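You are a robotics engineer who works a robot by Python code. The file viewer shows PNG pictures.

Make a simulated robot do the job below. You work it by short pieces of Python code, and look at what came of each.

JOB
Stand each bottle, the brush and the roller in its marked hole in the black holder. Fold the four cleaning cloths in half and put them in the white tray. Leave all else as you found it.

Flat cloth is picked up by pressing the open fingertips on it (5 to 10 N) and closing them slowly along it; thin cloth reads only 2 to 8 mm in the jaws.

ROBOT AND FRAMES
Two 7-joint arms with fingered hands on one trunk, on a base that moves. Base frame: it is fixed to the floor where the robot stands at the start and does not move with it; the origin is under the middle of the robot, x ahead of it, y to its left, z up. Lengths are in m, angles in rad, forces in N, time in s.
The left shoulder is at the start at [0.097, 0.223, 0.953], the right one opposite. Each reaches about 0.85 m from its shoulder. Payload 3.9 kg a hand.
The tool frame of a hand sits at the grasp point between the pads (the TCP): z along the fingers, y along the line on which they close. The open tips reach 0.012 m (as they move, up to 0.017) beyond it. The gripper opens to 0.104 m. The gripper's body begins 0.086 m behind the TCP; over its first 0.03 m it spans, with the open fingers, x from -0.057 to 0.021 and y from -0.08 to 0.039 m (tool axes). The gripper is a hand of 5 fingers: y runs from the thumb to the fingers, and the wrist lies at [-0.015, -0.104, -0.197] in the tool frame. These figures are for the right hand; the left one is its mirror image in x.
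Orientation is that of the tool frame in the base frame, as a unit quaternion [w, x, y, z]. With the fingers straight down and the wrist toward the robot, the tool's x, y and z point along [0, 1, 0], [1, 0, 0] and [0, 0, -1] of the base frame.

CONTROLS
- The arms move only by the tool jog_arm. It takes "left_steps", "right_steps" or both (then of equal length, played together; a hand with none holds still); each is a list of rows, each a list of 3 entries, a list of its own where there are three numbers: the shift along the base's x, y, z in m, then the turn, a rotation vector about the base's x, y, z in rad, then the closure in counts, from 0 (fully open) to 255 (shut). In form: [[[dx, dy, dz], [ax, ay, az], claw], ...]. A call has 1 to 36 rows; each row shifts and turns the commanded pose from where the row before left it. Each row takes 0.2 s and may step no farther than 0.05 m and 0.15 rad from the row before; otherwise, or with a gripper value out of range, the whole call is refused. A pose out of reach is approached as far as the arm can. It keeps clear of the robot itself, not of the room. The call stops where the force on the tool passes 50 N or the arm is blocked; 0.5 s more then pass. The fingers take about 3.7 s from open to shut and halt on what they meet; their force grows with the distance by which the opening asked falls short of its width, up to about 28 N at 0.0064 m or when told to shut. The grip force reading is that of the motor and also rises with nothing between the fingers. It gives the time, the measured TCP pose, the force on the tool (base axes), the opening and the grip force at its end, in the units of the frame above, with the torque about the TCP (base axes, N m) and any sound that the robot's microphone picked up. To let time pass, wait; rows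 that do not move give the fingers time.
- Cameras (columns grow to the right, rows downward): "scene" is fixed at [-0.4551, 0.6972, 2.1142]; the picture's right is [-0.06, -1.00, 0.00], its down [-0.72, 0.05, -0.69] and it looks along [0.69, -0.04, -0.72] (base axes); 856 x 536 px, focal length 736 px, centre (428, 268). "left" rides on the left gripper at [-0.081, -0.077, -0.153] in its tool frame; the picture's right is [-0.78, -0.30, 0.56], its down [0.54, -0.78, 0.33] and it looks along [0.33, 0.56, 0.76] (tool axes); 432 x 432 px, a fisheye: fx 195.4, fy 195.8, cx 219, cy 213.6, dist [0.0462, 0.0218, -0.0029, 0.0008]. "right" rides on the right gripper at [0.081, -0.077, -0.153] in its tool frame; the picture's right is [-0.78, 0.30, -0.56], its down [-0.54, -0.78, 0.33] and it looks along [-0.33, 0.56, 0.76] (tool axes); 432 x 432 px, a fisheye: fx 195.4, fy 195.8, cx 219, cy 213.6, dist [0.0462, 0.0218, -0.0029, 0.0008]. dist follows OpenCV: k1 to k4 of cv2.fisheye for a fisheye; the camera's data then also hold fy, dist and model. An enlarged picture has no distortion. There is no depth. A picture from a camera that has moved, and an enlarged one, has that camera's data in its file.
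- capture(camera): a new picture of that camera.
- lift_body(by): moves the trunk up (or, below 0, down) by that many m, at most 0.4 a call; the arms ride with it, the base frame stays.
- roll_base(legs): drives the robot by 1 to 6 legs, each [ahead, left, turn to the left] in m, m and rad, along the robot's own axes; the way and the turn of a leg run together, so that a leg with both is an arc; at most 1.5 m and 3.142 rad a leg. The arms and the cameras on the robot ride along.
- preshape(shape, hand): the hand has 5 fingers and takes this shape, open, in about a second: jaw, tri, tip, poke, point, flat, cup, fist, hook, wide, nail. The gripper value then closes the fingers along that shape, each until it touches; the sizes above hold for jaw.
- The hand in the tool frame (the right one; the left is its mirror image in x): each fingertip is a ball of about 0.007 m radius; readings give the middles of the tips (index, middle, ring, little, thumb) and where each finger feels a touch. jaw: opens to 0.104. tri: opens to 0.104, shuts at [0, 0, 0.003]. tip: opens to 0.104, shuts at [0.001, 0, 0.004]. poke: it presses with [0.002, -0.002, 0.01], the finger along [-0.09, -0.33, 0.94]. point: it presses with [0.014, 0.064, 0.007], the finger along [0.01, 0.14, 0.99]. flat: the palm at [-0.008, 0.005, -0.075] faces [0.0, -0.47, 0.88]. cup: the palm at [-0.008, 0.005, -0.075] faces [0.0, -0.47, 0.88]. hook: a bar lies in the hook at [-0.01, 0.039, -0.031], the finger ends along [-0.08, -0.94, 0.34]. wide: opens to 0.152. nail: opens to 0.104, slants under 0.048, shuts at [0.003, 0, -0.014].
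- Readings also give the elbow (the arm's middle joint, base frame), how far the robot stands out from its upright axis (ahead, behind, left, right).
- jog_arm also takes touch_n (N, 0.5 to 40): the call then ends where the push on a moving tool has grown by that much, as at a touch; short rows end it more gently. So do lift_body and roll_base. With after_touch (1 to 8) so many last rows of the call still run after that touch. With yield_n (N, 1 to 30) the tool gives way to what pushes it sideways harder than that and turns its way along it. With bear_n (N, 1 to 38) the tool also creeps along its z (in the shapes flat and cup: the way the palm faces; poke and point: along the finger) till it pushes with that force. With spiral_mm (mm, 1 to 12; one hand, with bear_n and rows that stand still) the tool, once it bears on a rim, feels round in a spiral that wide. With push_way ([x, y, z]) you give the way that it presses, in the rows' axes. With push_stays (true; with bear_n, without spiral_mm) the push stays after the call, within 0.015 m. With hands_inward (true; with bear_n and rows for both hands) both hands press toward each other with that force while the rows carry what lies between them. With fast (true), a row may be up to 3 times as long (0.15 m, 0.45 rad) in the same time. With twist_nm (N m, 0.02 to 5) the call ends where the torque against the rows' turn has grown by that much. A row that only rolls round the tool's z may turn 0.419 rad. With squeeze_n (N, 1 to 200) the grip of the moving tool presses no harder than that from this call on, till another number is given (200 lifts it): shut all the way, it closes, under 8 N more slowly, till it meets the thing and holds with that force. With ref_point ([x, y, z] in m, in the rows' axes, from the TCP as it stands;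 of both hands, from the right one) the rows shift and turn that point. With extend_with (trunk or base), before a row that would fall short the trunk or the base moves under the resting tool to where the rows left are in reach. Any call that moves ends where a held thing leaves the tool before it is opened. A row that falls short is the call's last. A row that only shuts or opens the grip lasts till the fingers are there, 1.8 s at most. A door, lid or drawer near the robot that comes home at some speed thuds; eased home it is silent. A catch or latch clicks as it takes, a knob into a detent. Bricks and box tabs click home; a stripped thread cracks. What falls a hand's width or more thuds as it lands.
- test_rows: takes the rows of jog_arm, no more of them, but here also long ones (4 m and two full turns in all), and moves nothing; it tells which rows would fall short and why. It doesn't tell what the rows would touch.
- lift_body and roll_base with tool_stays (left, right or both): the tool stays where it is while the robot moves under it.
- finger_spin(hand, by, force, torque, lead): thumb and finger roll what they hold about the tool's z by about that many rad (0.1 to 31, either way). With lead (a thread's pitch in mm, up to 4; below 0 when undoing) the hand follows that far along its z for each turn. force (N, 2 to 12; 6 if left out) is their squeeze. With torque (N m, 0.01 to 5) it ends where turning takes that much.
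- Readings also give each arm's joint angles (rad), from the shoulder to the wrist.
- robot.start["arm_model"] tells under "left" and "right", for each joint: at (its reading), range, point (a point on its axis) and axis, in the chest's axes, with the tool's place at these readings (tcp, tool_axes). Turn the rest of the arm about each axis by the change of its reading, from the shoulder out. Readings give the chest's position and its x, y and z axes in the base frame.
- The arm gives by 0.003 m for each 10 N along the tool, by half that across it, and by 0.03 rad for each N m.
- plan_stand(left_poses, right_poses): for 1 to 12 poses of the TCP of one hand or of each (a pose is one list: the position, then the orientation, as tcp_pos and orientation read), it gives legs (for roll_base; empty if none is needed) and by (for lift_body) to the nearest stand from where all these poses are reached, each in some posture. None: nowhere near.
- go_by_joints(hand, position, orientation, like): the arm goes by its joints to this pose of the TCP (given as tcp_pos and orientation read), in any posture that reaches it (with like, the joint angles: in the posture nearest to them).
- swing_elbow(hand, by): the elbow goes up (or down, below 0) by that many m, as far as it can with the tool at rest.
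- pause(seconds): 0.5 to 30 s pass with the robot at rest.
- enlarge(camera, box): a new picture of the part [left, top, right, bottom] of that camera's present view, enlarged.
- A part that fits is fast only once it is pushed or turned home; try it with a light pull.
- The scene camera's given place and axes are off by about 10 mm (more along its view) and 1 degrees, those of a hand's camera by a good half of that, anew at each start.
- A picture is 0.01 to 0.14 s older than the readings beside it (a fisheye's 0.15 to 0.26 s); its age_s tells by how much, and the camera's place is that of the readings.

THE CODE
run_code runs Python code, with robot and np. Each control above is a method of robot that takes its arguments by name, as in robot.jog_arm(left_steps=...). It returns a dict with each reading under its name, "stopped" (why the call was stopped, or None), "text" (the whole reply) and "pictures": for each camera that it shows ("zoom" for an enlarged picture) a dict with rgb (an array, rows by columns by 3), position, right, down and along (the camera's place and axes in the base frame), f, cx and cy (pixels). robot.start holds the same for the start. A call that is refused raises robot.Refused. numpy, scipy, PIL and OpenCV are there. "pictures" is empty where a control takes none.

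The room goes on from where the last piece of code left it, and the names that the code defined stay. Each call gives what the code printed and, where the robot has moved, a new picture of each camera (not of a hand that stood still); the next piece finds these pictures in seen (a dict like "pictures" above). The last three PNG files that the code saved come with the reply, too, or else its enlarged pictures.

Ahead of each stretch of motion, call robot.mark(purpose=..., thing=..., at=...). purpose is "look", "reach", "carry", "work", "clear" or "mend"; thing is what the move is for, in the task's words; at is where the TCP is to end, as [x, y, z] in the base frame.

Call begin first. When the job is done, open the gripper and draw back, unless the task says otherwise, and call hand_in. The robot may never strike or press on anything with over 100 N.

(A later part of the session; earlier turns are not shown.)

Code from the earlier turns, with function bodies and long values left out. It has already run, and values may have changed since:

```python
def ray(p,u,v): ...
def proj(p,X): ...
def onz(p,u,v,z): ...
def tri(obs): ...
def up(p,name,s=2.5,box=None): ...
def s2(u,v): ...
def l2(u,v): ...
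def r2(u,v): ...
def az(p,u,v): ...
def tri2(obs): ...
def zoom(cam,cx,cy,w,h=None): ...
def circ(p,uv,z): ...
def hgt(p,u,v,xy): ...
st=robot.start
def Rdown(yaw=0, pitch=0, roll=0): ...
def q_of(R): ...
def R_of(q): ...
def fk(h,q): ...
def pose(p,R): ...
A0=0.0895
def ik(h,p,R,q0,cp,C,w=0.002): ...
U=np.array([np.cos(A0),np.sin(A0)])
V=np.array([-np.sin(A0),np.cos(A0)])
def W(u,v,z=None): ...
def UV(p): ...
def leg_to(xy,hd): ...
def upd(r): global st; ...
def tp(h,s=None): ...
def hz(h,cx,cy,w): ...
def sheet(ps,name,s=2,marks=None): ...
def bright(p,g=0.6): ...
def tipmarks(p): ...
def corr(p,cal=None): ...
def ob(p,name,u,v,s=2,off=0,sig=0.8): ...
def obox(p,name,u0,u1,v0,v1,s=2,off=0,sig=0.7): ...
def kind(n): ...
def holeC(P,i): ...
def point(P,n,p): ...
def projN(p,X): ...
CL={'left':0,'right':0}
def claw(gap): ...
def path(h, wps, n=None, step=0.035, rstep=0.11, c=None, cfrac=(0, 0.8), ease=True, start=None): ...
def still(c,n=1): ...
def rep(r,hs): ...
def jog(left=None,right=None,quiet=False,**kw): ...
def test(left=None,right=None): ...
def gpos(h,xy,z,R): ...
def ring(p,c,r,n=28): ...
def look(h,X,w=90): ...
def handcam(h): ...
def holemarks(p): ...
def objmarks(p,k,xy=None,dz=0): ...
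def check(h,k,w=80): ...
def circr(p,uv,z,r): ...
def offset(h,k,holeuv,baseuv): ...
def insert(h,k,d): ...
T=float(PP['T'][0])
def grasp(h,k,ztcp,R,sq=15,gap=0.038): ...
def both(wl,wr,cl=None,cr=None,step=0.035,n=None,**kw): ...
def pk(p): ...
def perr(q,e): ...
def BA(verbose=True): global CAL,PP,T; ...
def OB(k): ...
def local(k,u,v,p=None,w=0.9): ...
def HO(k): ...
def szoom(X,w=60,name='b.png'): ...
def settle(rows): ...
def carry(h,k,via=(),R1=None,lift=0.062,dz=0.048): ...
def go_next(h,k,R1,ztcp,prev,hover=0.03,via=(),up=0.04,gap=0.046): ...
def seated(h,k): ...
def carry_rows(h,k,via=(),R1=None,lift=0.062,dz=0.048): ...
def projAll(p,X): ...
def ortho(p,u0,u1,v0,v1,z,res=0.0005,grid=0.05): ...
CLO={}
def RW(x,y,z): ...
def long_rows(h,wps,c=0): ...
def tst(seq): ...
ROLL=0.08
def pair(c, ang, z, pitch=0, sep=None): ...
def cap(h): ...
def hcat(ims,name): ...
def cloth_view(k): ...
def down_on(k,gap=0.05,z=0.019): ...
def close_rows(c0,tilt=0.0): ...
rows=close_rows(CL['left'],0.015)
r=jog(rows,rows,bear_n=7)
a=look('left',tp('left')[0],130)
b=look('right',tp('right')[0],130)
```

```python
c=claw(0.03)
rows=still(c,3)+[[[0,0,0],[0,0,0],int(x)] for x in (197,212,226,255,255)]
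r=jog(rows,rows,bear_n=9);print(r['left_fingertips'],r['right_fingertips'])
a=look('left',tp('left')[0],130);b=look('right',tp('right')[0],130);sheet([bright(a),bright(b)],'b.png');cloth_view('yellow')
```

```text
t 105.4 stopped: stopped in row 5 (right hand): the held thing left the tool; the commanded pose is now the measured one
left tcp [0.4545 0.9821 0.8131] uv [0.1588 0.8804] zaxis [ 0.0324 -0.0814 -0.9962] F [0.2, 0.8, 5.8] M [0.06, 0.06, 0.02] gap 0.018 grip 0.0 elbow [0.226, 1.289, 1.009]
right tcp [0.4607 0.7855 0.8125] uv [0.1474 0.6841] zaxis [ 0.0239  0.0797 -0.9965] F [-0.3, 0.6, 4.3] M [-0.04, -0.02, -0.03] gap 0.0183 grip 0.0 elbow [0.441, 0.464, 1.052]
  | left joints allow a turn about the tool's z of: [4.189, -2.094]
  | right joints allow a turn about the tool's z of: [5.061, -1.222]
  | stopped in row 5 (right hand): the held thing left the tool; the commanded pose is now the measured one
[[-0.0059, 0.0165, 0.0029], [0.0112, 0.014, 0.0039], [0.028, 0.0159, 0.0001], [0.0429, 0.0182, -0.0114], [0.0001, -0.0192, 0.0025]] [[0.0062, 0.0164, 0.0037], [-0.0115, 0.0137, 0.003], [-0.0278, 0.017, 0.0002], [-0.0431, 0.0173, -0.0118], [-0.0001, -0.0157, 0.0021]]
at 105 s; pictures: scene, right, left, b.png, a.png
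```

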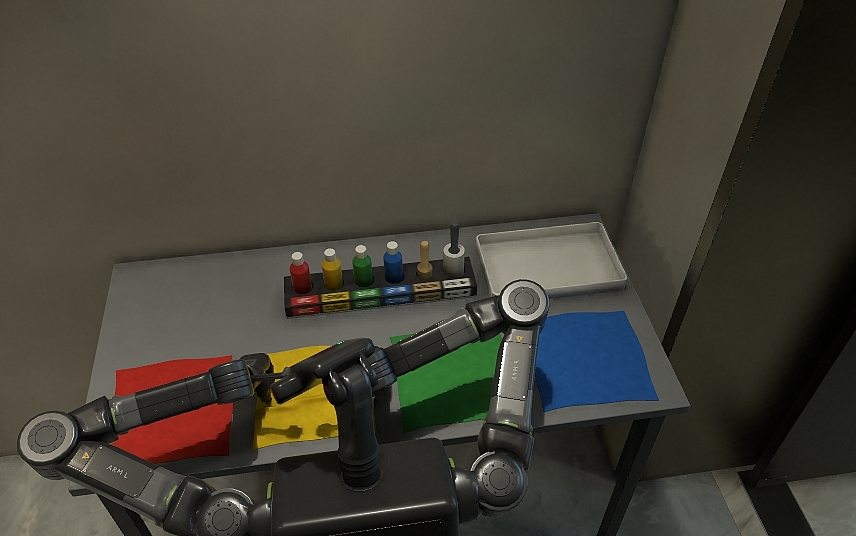

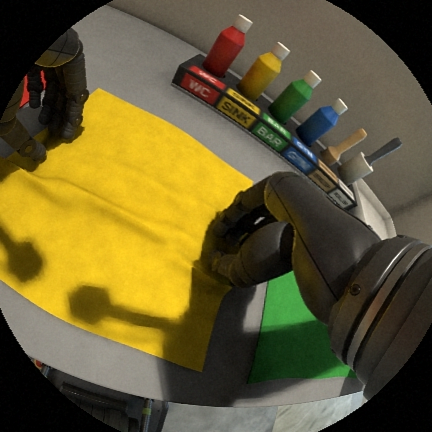

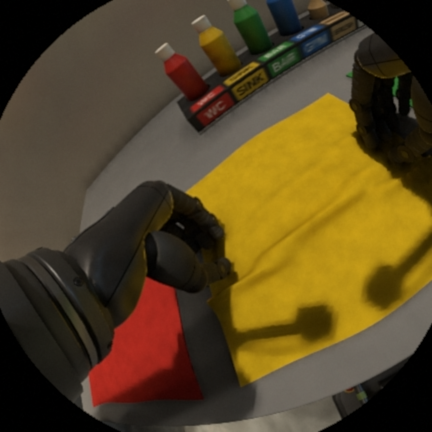

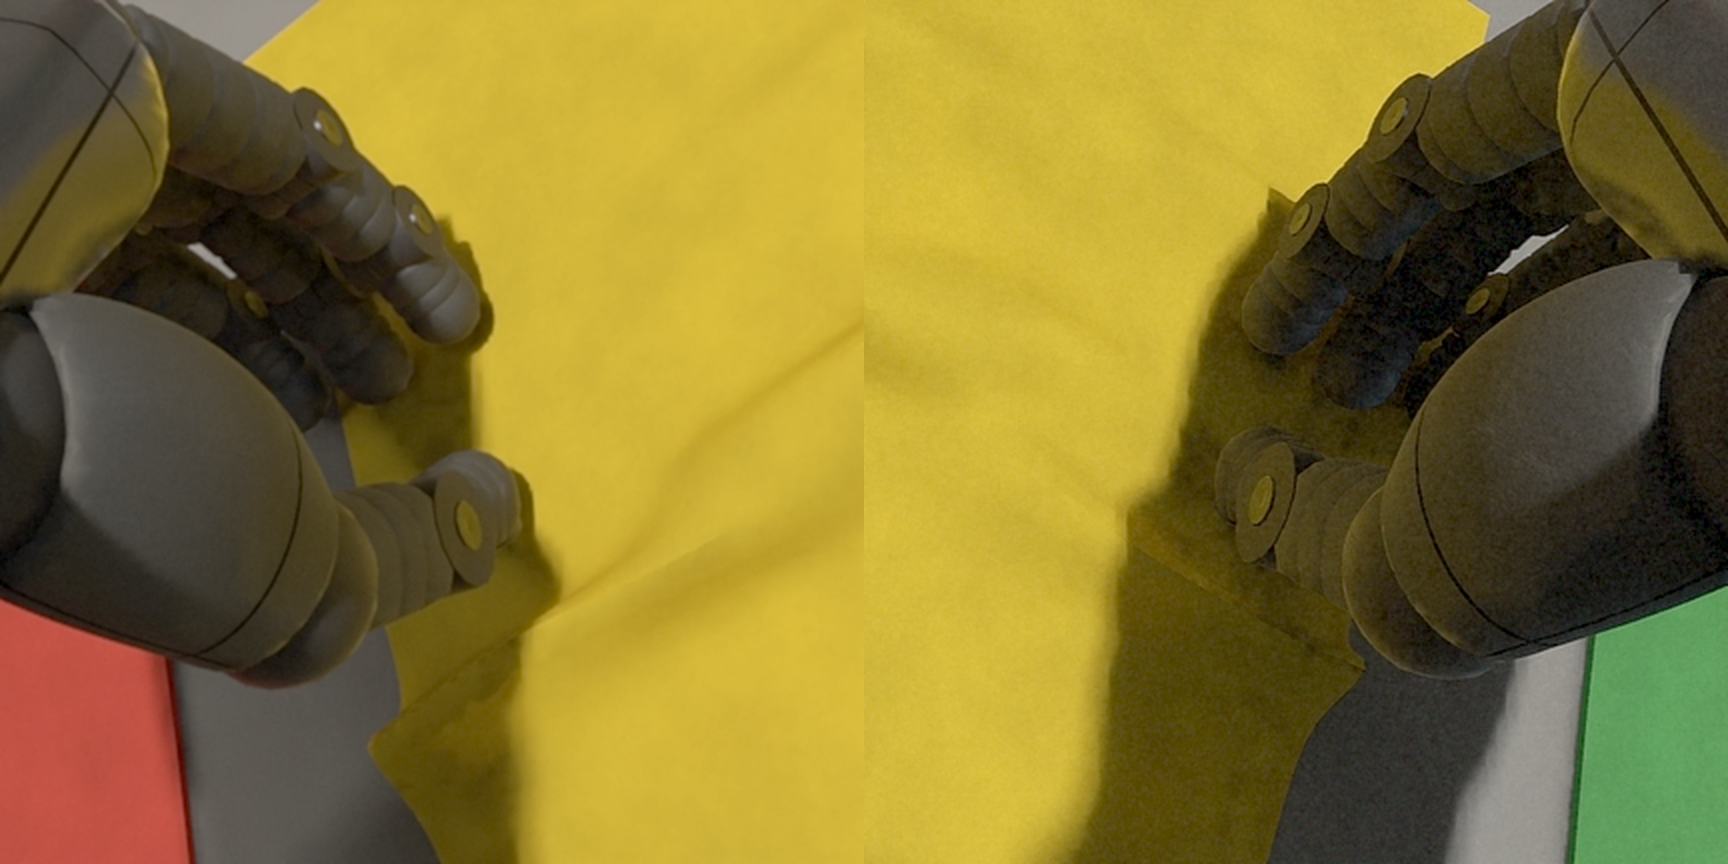

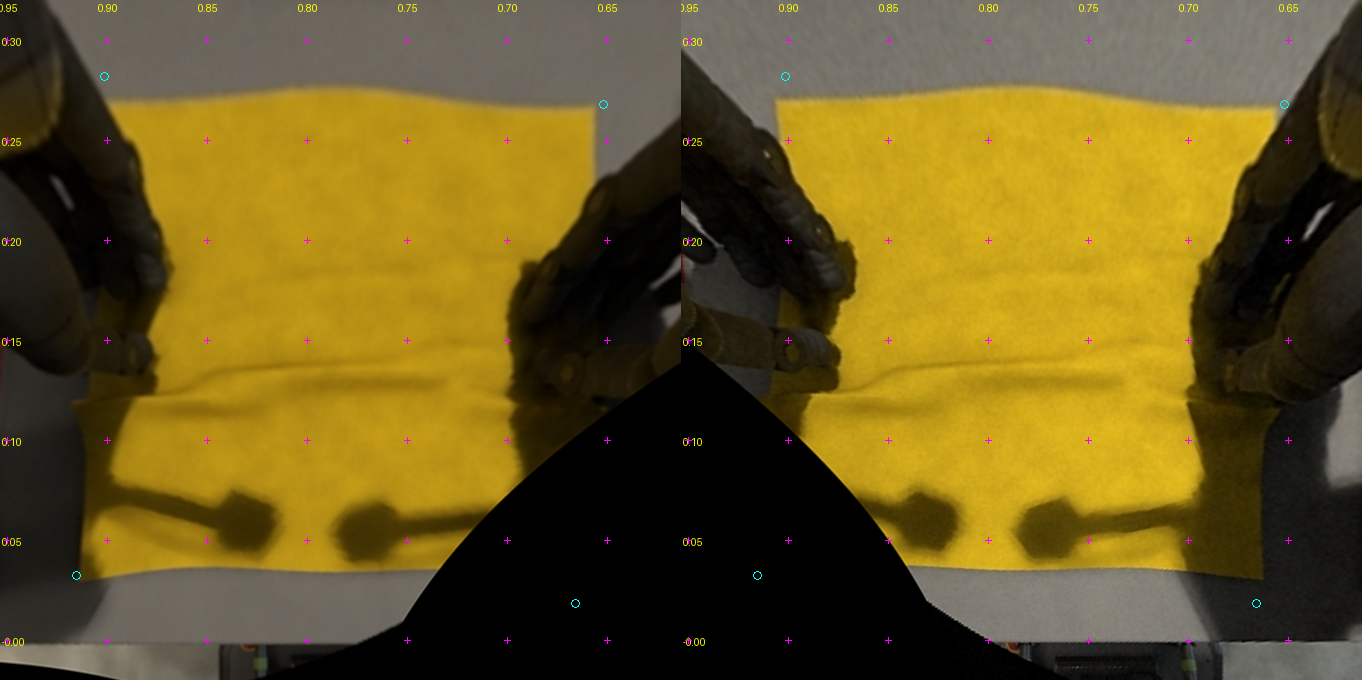

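```python
print(st['t'],tp('left')[0],tp('right')[0],CL)
PITCH=0.022
ce=np.array([0.150,0.782]);an=-0.02
l,r_=pair(ce,an,T+0.017,PITCH)
robot.mark(purpose='mend',thing='yellow cloth',at=list(l[0]-[0,0,0.004]))
CL['left']=CL['right']=claw(0.018)
c=claw(0.095)
a,b=both([(tp('left')[0]+[0,0,0.01],None),(l[0]+[0,0,0.014],l[1])],[(tp('right')[0]+[0,0,0.01],None),(r_[0]+[0,0,0.014],r_[1])],cl=c,cr=c,n=3,cfrac=(0.34,1))
dn=[[[0,0,-0.008],[0,0,0],c],[[0,0,-0.006],[0,0,0],c]]
opn=[[[0,0,0],[0,0,0],c-1],[[0,0,0],[0,0,0],c]]
r=jog(a+opn+dn,b+opn+dn)
r=jog(still(c,6),still(c,6),bear_n=9);print(r['left_fingertips'],r['right_fingertips'])
cloth_view('yellow')
```

```text
105.4 [0.4545 0.9821 0.8131] [0.4607 0.7855 0.8125] {'left': 255, 'right': 255}
t 107.3 stopped: None
left tcp [0.4472 0.9833 0.8143] uv [0.1517 0.8823] zaxis [ 0.0268 -0.0825 -0.9962] F [0.5, -0.1, -0.1] M [0.02, 0.07, 0.01] gap 0.0961 grip 0.1 elbow [0.225, 1.289, 1.01]
right tcp [0.4616 0.7841 0.8146] uv [0.1482 0.6826] zaxis [ 0.0184  0.084  -0.9963] F [-0.5, 0.3, 0.2] M [-0.02, -0.05, -0.04] gap 0.0952 grip 0.0 elbow [0.44, 0.457, 1.051]
  | left joints allow a turn about the tool's z of: [4.189, -1.571]
  | right joints allow a turn about the tool's z of: [5.061, -1.222]
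t 109.1 stopped: None
left tcp [0.4484 0.9828 0.8123] uv [0.1528 0.8817] zaxis [ 0.0267 -0.0797 -0.9965] F [0.4, 1.7, 9.1] M [0.03, 0.24, -0.03] gap 0.0961 grip 0.2 elbow [0.227, 1.288, 1.008]
right tcp [0.4624 0.7839 0.8124] uv [0.149  0.6823] zaxis [ 0.0197  0.0855 -0.9961] F [-0.4, -1.4, 9.0] M [-0.09, 0.06, -0.07] gap 0.0939 grip 0.1 elbow [0.441, 0.457, 1.049]
  | left joints allow a turn about the tool's z of: [4.189, -1.571]
  | right joints allow a turn about the tool's z of: [5.061, -1.222]
[[-0.0061, 0.0542, 0.0037], [0.0112, 0.0541, 0.0043], [0.0274, 0.0549, 0.0004], [0.0429, 0.0537, -0.0174], [0.0007, -0.0557, 0.0032]] [[0.0063, 0.0552, 0.0041], [-0.0114, 0.0545, 0.0037], [-0.028, 0.0546, -0.0002], [-0.0437, 0.0537, -0.0179], [0.0004, -0.0562, 0.0028]]
at 109 s; pictures: scene, right, left, a.png
```

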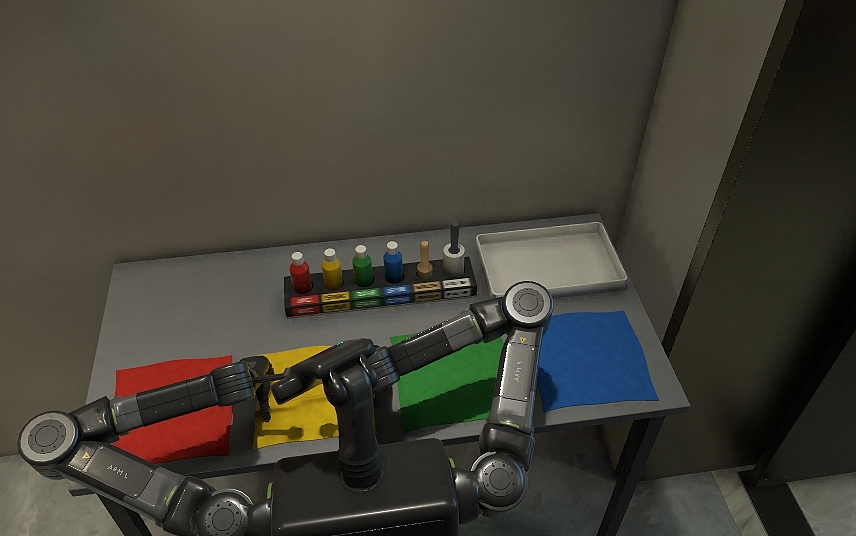

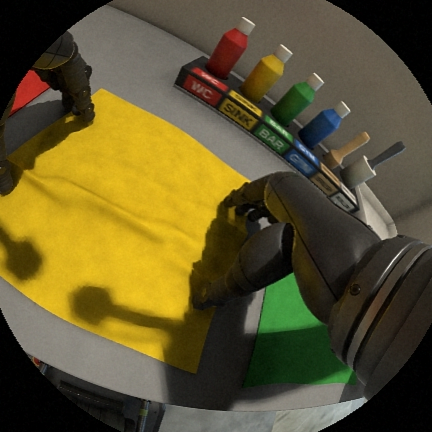

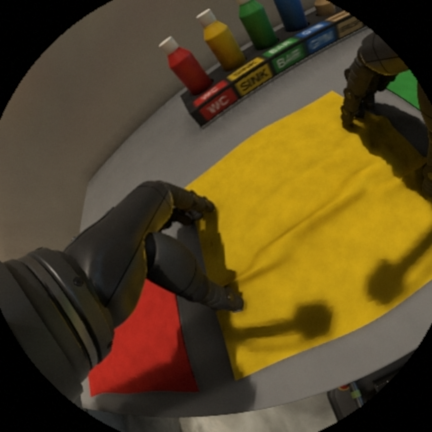

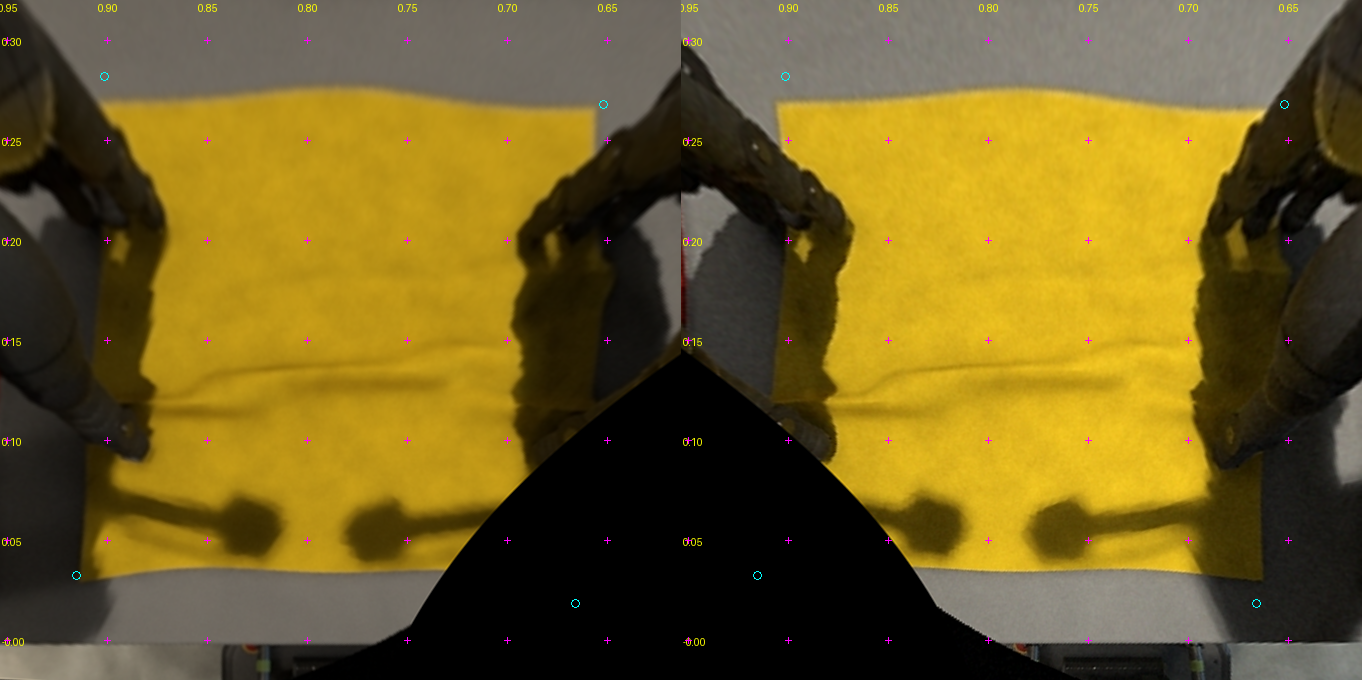

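```python
robot.mark(purpose='work',thing='yellow cloth',at=list(tp('left')[0]))
rows=[[[0,0,0],[0,0,0],int(x)] for x in np.linspace(c,claw(0.05),10)[1:].round()]
r=jog(rows,rows,bear_n=9);print(r['left_fingertips'],r['right_fingertips'])
a=look('left',tp('left')[0],150);b=look('right',tp('right')[0],150);sheet([bright(a),bright(b)],'b.png');cloth_view('yellow')
```

```text
t 114.6 stopped: None
left tcp [0.4513 0.9826 0.8118] uv [0.1557 0.8812] zaxis [ 0.0423 -0.0805 -0.9959] F [6.1, 0.7, 10.9] M [0.05, -0.09, -0.05] gap 0.0266 grip 0.7 elbow [0.227, 1.288, 1.007]
right tcp [0.465  0.7848 0.8125] uv [0.1517 0.683 ] zaxis [ 0.0338  0.086  -0.9957] F [5.2, -0.1, 10.8] M [-0.09, -0.21, 0.03] gap 0.0252 grip 0.7 elbow [0.441, 0.458, 1.049]
  | left joints allow a turn about the tool's z of: [4.189, -1.571]
  | right joints allow a turn about the tool's z of: [5.061, -1.222]
[[-0.0062, 0.0181, 0.0043], [0.0109, 0.0227, 0.0033], [0.0281, 0.0152, -0.0002], [0.0413, 0.0173, -0.0115], [-0.0013, -0.0115, 0.0014]] [[0.0063, 0.0186, 0.0043], [-0.0117, 0.0229, 0.0046], [-0.0278, 0.015, -0.0003], [-0.0429, 0.0173, -0.0124], [0.0014, -0.0142, 0.0027]]
at 115 s; pictures: scene, right, left, b.png, a.png
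```

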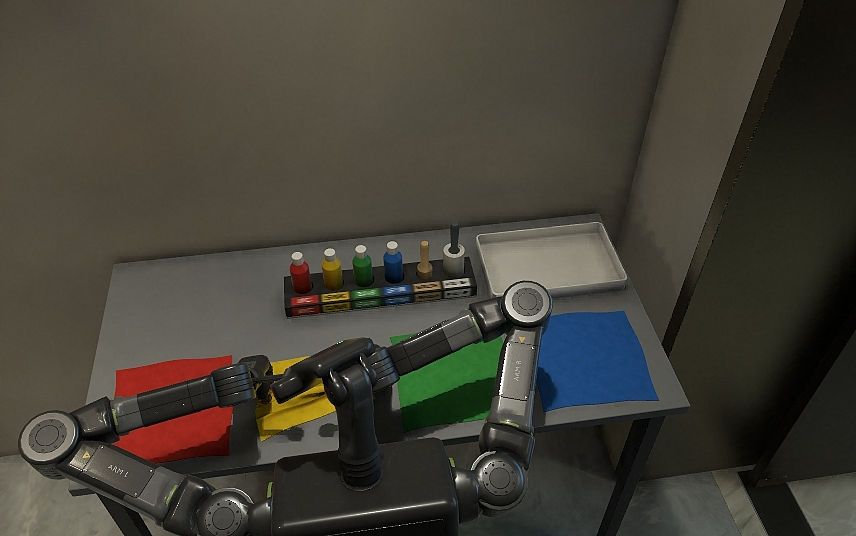

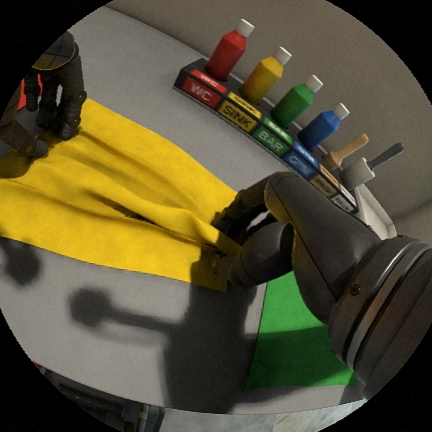

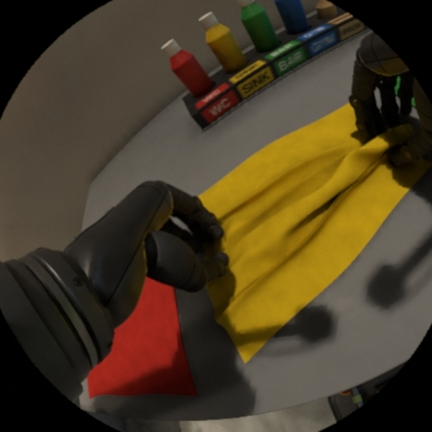

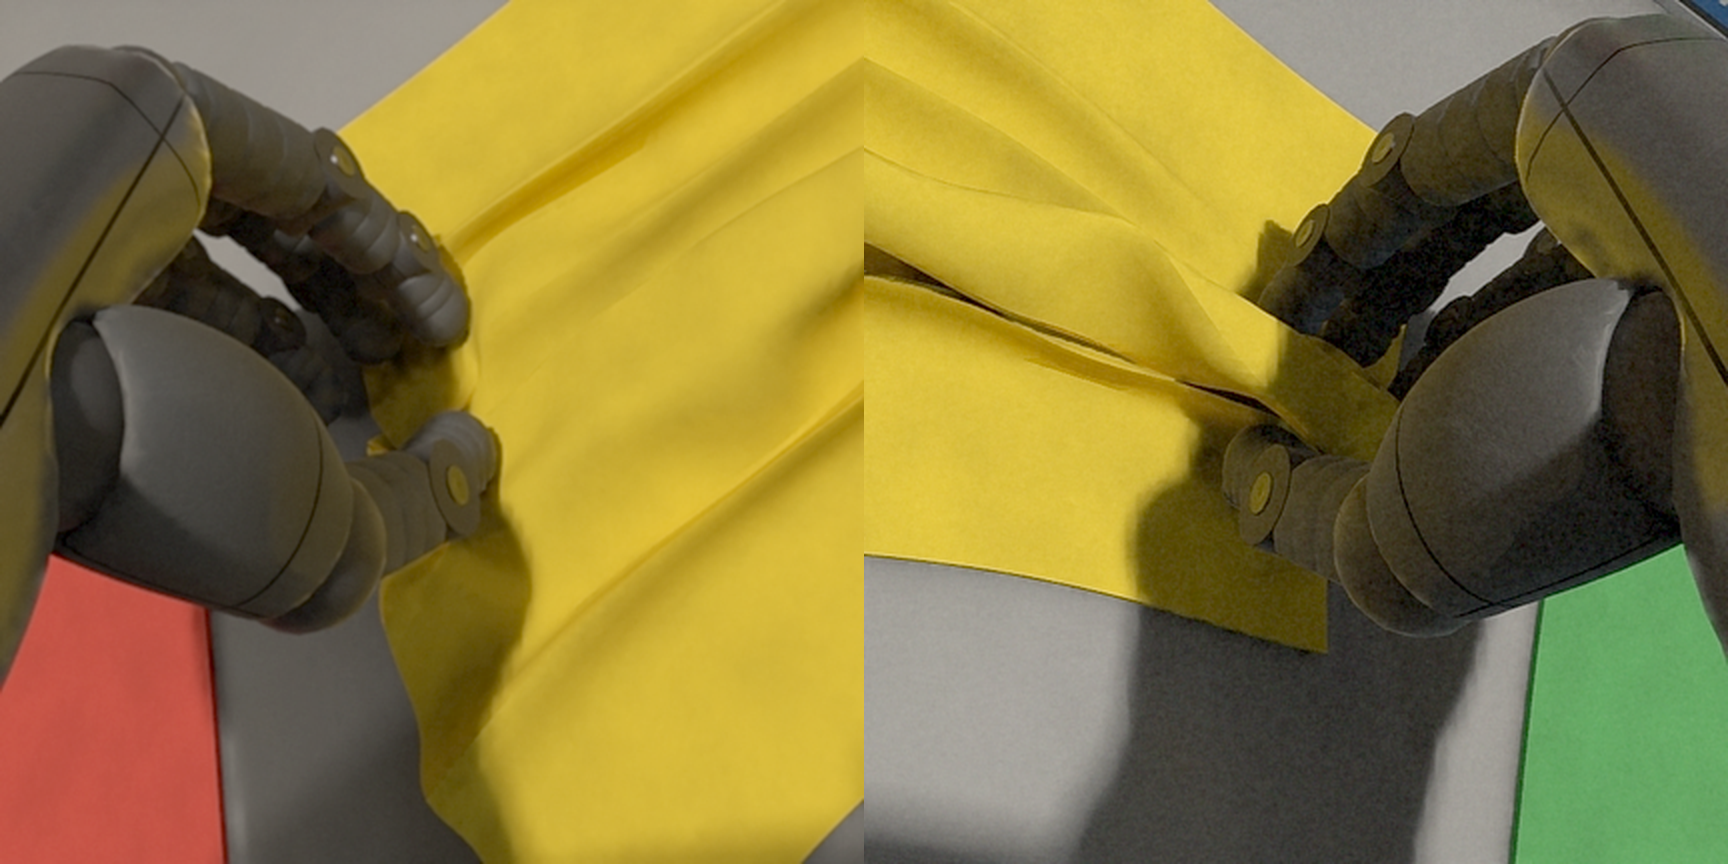

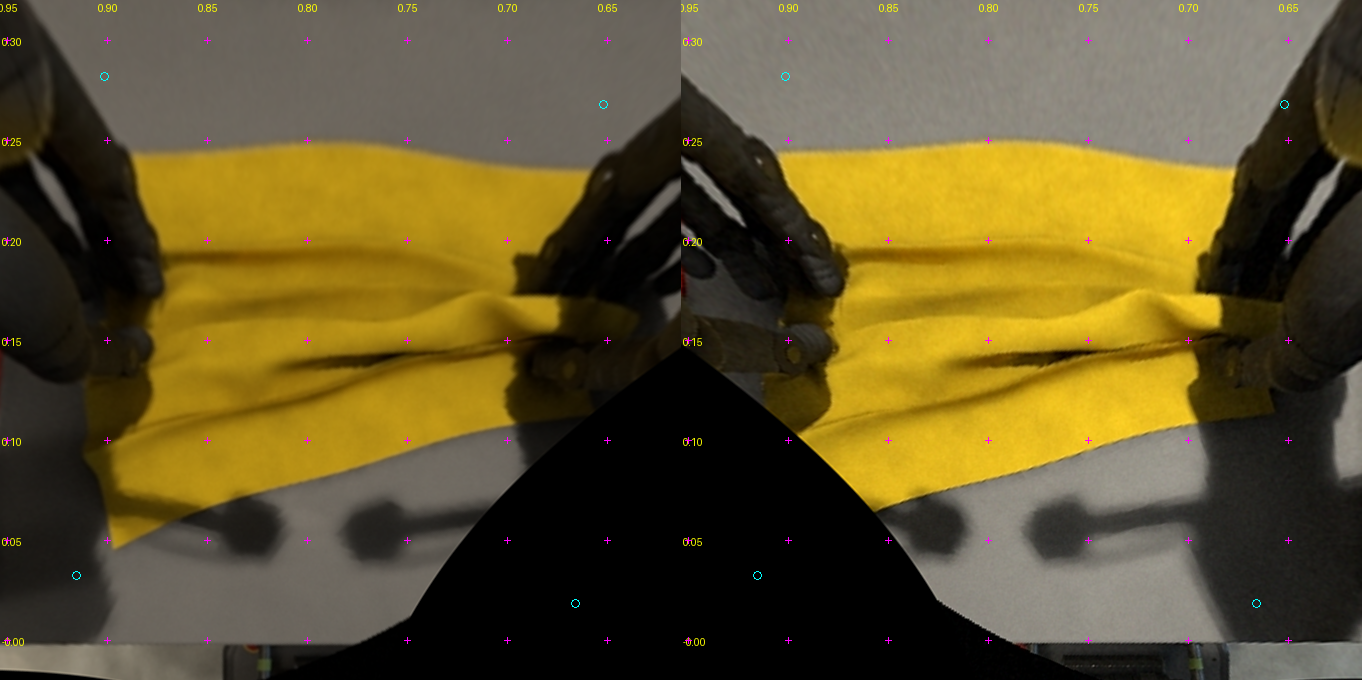

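```python
robot.mark(purpose='mend',thing='yellow cloth',at=list(tp('left')[0]))
r=jog(still(0,3),still(0,3),bear_n=7);print(r['left_fingertips'],r['right_fingertips'])
a=look('left',tp('left')[0],170);b=look('right',tp('right')[0],170);sheet([bright(a),bright(b)],'b.png');cloth_view('yellow')
```

```text
t 116.6 stopped: None
left tcp [0.4478 0.9821 0.8095] uv [0.1522 0.881 ] zaxis [ 0.0338 -0.0808 -0.9962] F [-0.5, 0.5, 11.0] M [0.01, 0.2, -0.04] gap 0.0968 grip 0.0 elbow [0.228, 1.288, 1.007]
right tcp [0.461  0.7852 0.8099] uv [0.1477 0.6837] zaxis [ 0.018   0.0869 -0.9961] F [-1.9, 0.0, 9.3] M [0.0, 0.11, 0.06] gap 0.0982 grip 0.0 elbow [0.442, 0.458, 1.047]
  | left joints allow a turn about the tool's z of: [4.189, -1.571]
  | right joints allow a turn about the tool's z of: [5.061, -1.222]
[[-0.006, 0.0568, 0.003], [0.0111, 0.0636, 0.002], [0.0285, 0.0591, -0.0002], [0.0429, 0.0554, -0.0182], [-0.0001, -0.0654, -0.0002]] [[0.0051, 0.0587, 0.0028], [-0.0107, 0.0666, 0.0021], [-0.0271, 0.0588, -0.0005], [-0.0413, 0.0543, -0.0172], [-0.0005, -0.0631, 0.0005]]
at 117 s; pictures: scene, right, left, b.png, a.png
```

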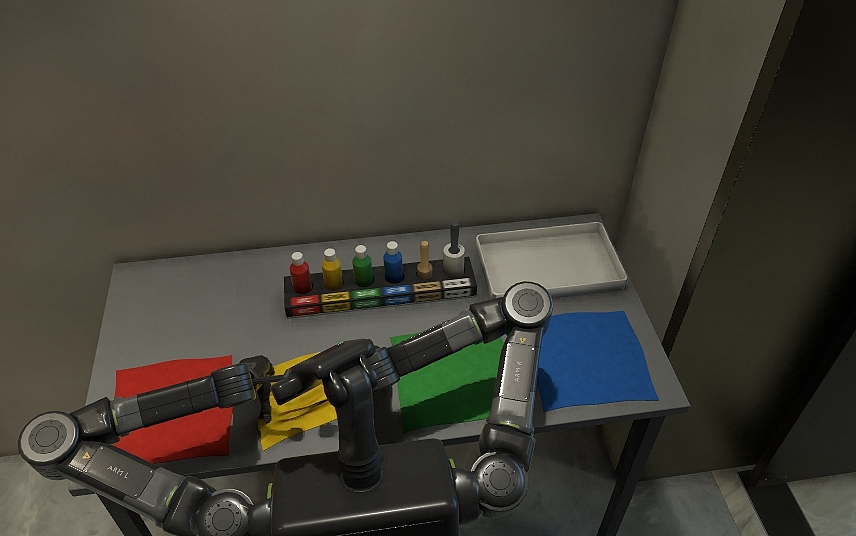

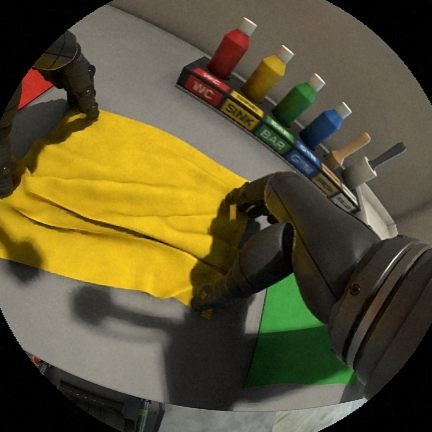

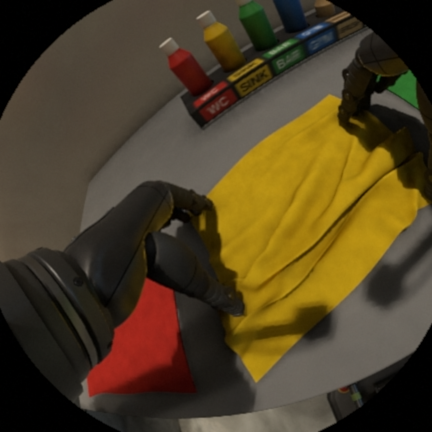

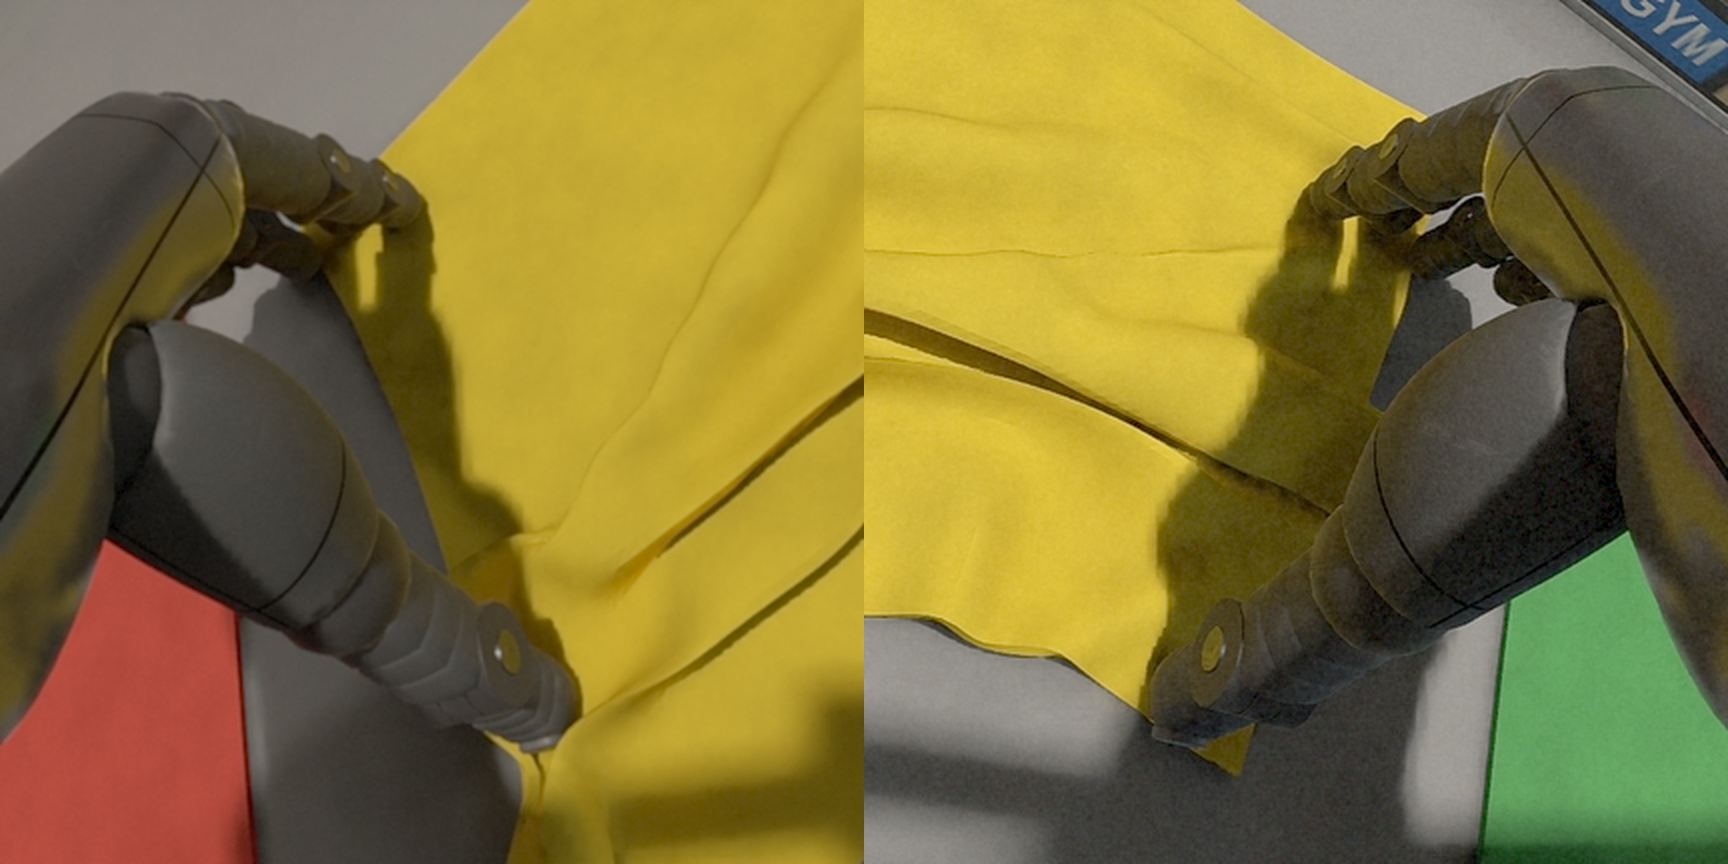

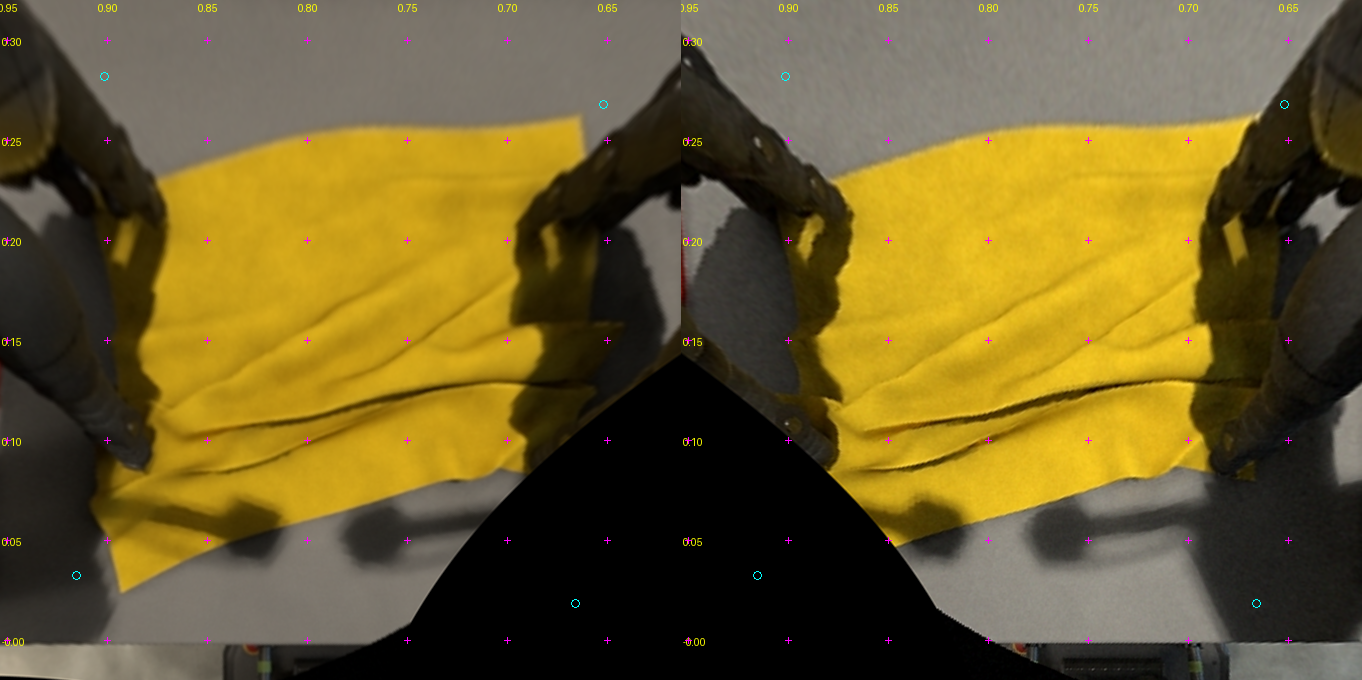

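```python
def tipspose(h,uv,z,pitch,tip=(0,0.06,0.003),ang=0):
    R=Rdown(A0+ang,pitch,-ROLL if h=='left' else ROLL);return W(uv[0],uv[1],z)-R@np.array(tip),R
l=tipspose('left',(0.200,0.878),T+0.014,-0.22);r_=tipspose('right',(0.235,0.680),T+0.014,-0.22)
robot.mark(purpose='mend',thing='yellow cloth',at=list(l[0]+np.r_[0.1*U,0]))
a,b=both([(tp('left')[0]+[0,0,0.018],None),(l[0]+[0,0,0.012],l[1]),l],[(tp('right')[0]+[0,0,0.018],None),(r_[0]+[0,0,0.012],r_[1]),r_],n=7)
if test(a,b):
    jog(a,b)
    r=jog(still(0,5),still(0,5),bear_n=5)
    cloth_view('yellow')
```

```text
t 119.3 stopped: None
left tcp [0.4381 0.9784 0.8262] uv [0.1422 0.8782] zaxis [-0.212  -0.092  -0.9729] F [0.2, 0.4, 2.8] M [0.06, -0.15, 0.03] gap 0.0959 grip 0.1 elbow [0.247, 1.276, 1.023]
right tcp [0.4913 0.7829 0.8267] uv [0.1777 0.6787] zaxis [-0.2186  0.0535 -0.9743] F [-0.4, 0.1, 3.8] M [-0.04, -0.27, -0.04] gap 0.0987 grip 0.0 elbow [0.439, 0.445, 1.041]
  | left joints allow a turn about the tool's z of: [4.014, -2.269]
  | right joints allow a turn about the tool's z of: [5.411, -1.047]
t 120.8 stopped: None
left tcp [0.4387 0.9787 0.8256] uv [0.1428 0.8785] zaxis [-0.2079 -0.0902 -0.974 ] F [-0.6, 0.5, 5.5] M [0.12, -0.23, 0.06] gap 0.0956 grip 0.1 elbow [0.247, 1.276, 1.022]
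right tcp [0.4918 0.783  0.8261] uv [0.1782 0.6788] zaxis [-0.2144  0.0494 -0.9755] F [-1.5, -1.4, 6.4] M [-0.08, -0.39, -0.11] gap 0.0985 grip 0.0 elbow [0.44, 0.446, 1.04]
  | left joints allow a turn about the tool's z of: [4.014, -2.269]
  | right joints allow a turn about the tool's z of: [5.411, -1.047]
at 121 s; pictures: scene, right, left, a.png
```

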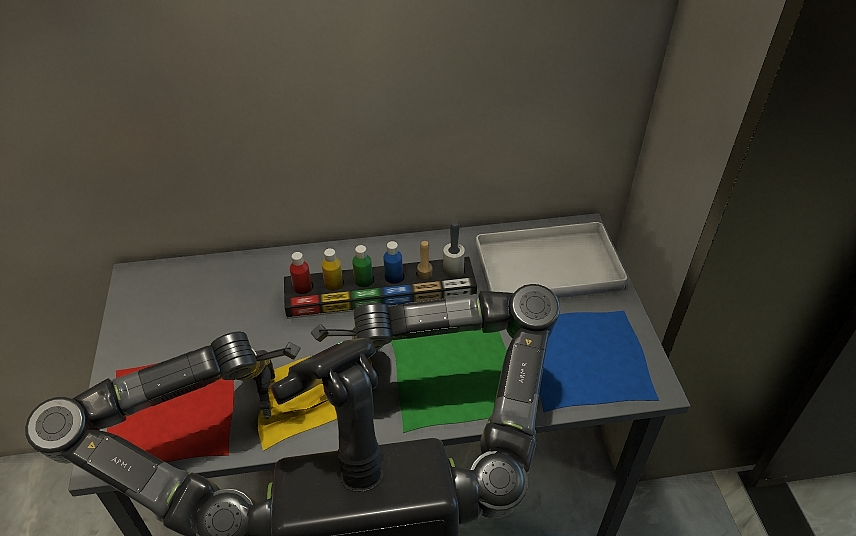

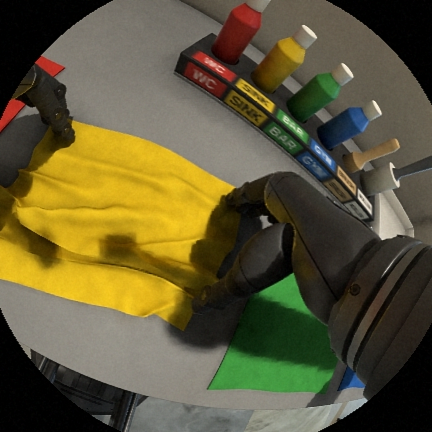

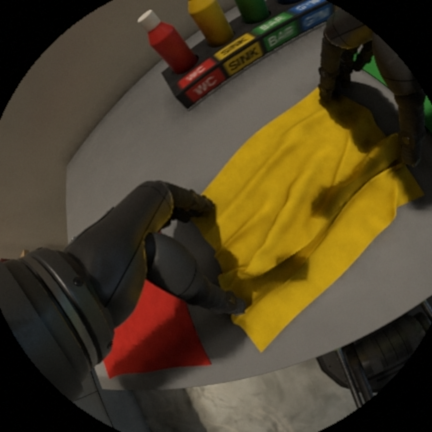

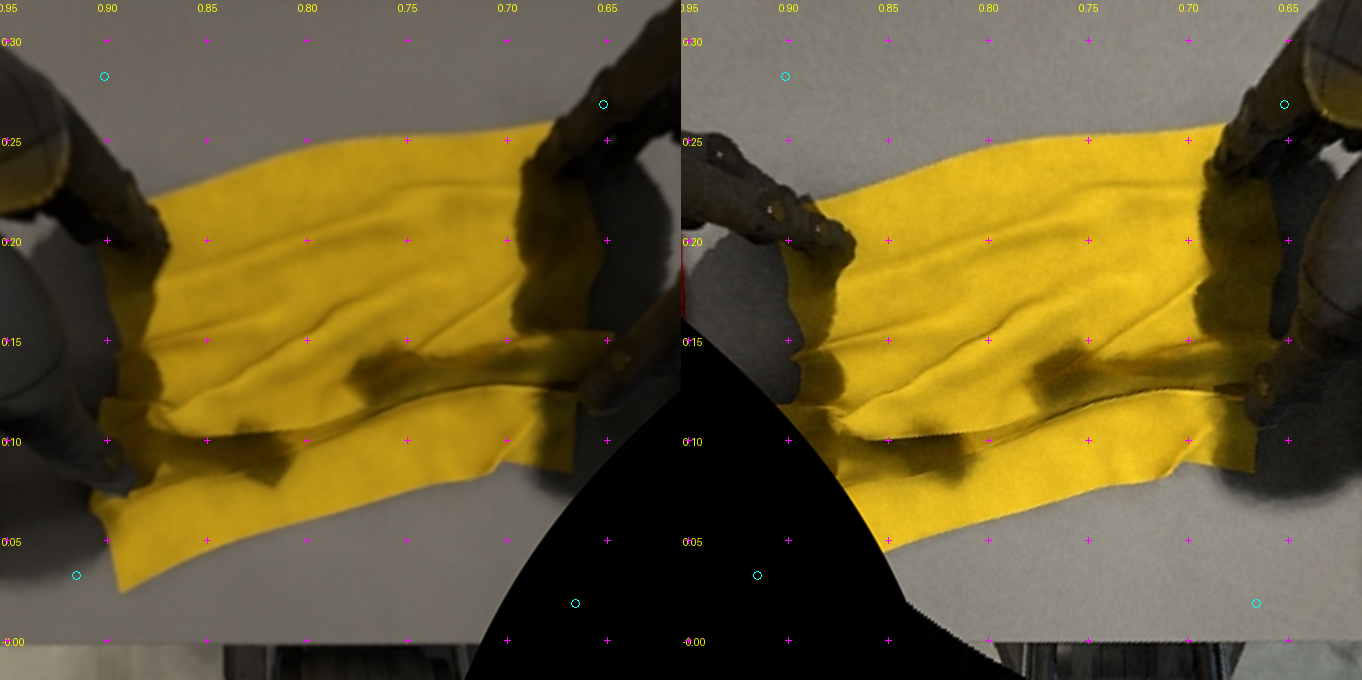

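```python
n=16
a=[[[float(x) for x in np.r_[(0.105*U+0.006*V)/n,0]],[0,0,0],0] for _ in range(n)]
b=[[[float(x) for x in np.r_[(0.075*U-0.004*V)/n,0]],[0,0,0],0] for _ in range(n)]
r=jog(a+still(0,1),b+still(0,1),bear_n=5,push_way=[0,0,-1])
CLO['yellow']=(np.array([0.195,0.782]),0.0);cloth_view('yellow')
```

```text
t 127.6 stopped: None
left tcp [0.5412 0.9939 0.8259] uv [0.2462 0.8844] zaxis [-0.2123 -0.0914 -0.9729] F [-2.8, -0.8, 4.3] M [0.02, -0.13, -0.02] gap 0.0958 grip 0.0 elbow [0.288, 1.252, 1.016]
right tcp [0.5654 0.7865 0.8265] uv [0.2518 0.6757] zaxis [-0.22    0.0517 -0.9741] F [-3.2, -0.1, 4.4] M [-0.02, -0.18, -0.05] gap 0.0986 grip 0.1 elbow [0.446, 0.455, 1.028]
  | left joints allow a turn about the tool's z of: [2.618, -2.443]
  | right joints allow a turn about the tool's z of: [1.92, -0.873]
at 128 s; pictures: scene, right, left, a.png
```

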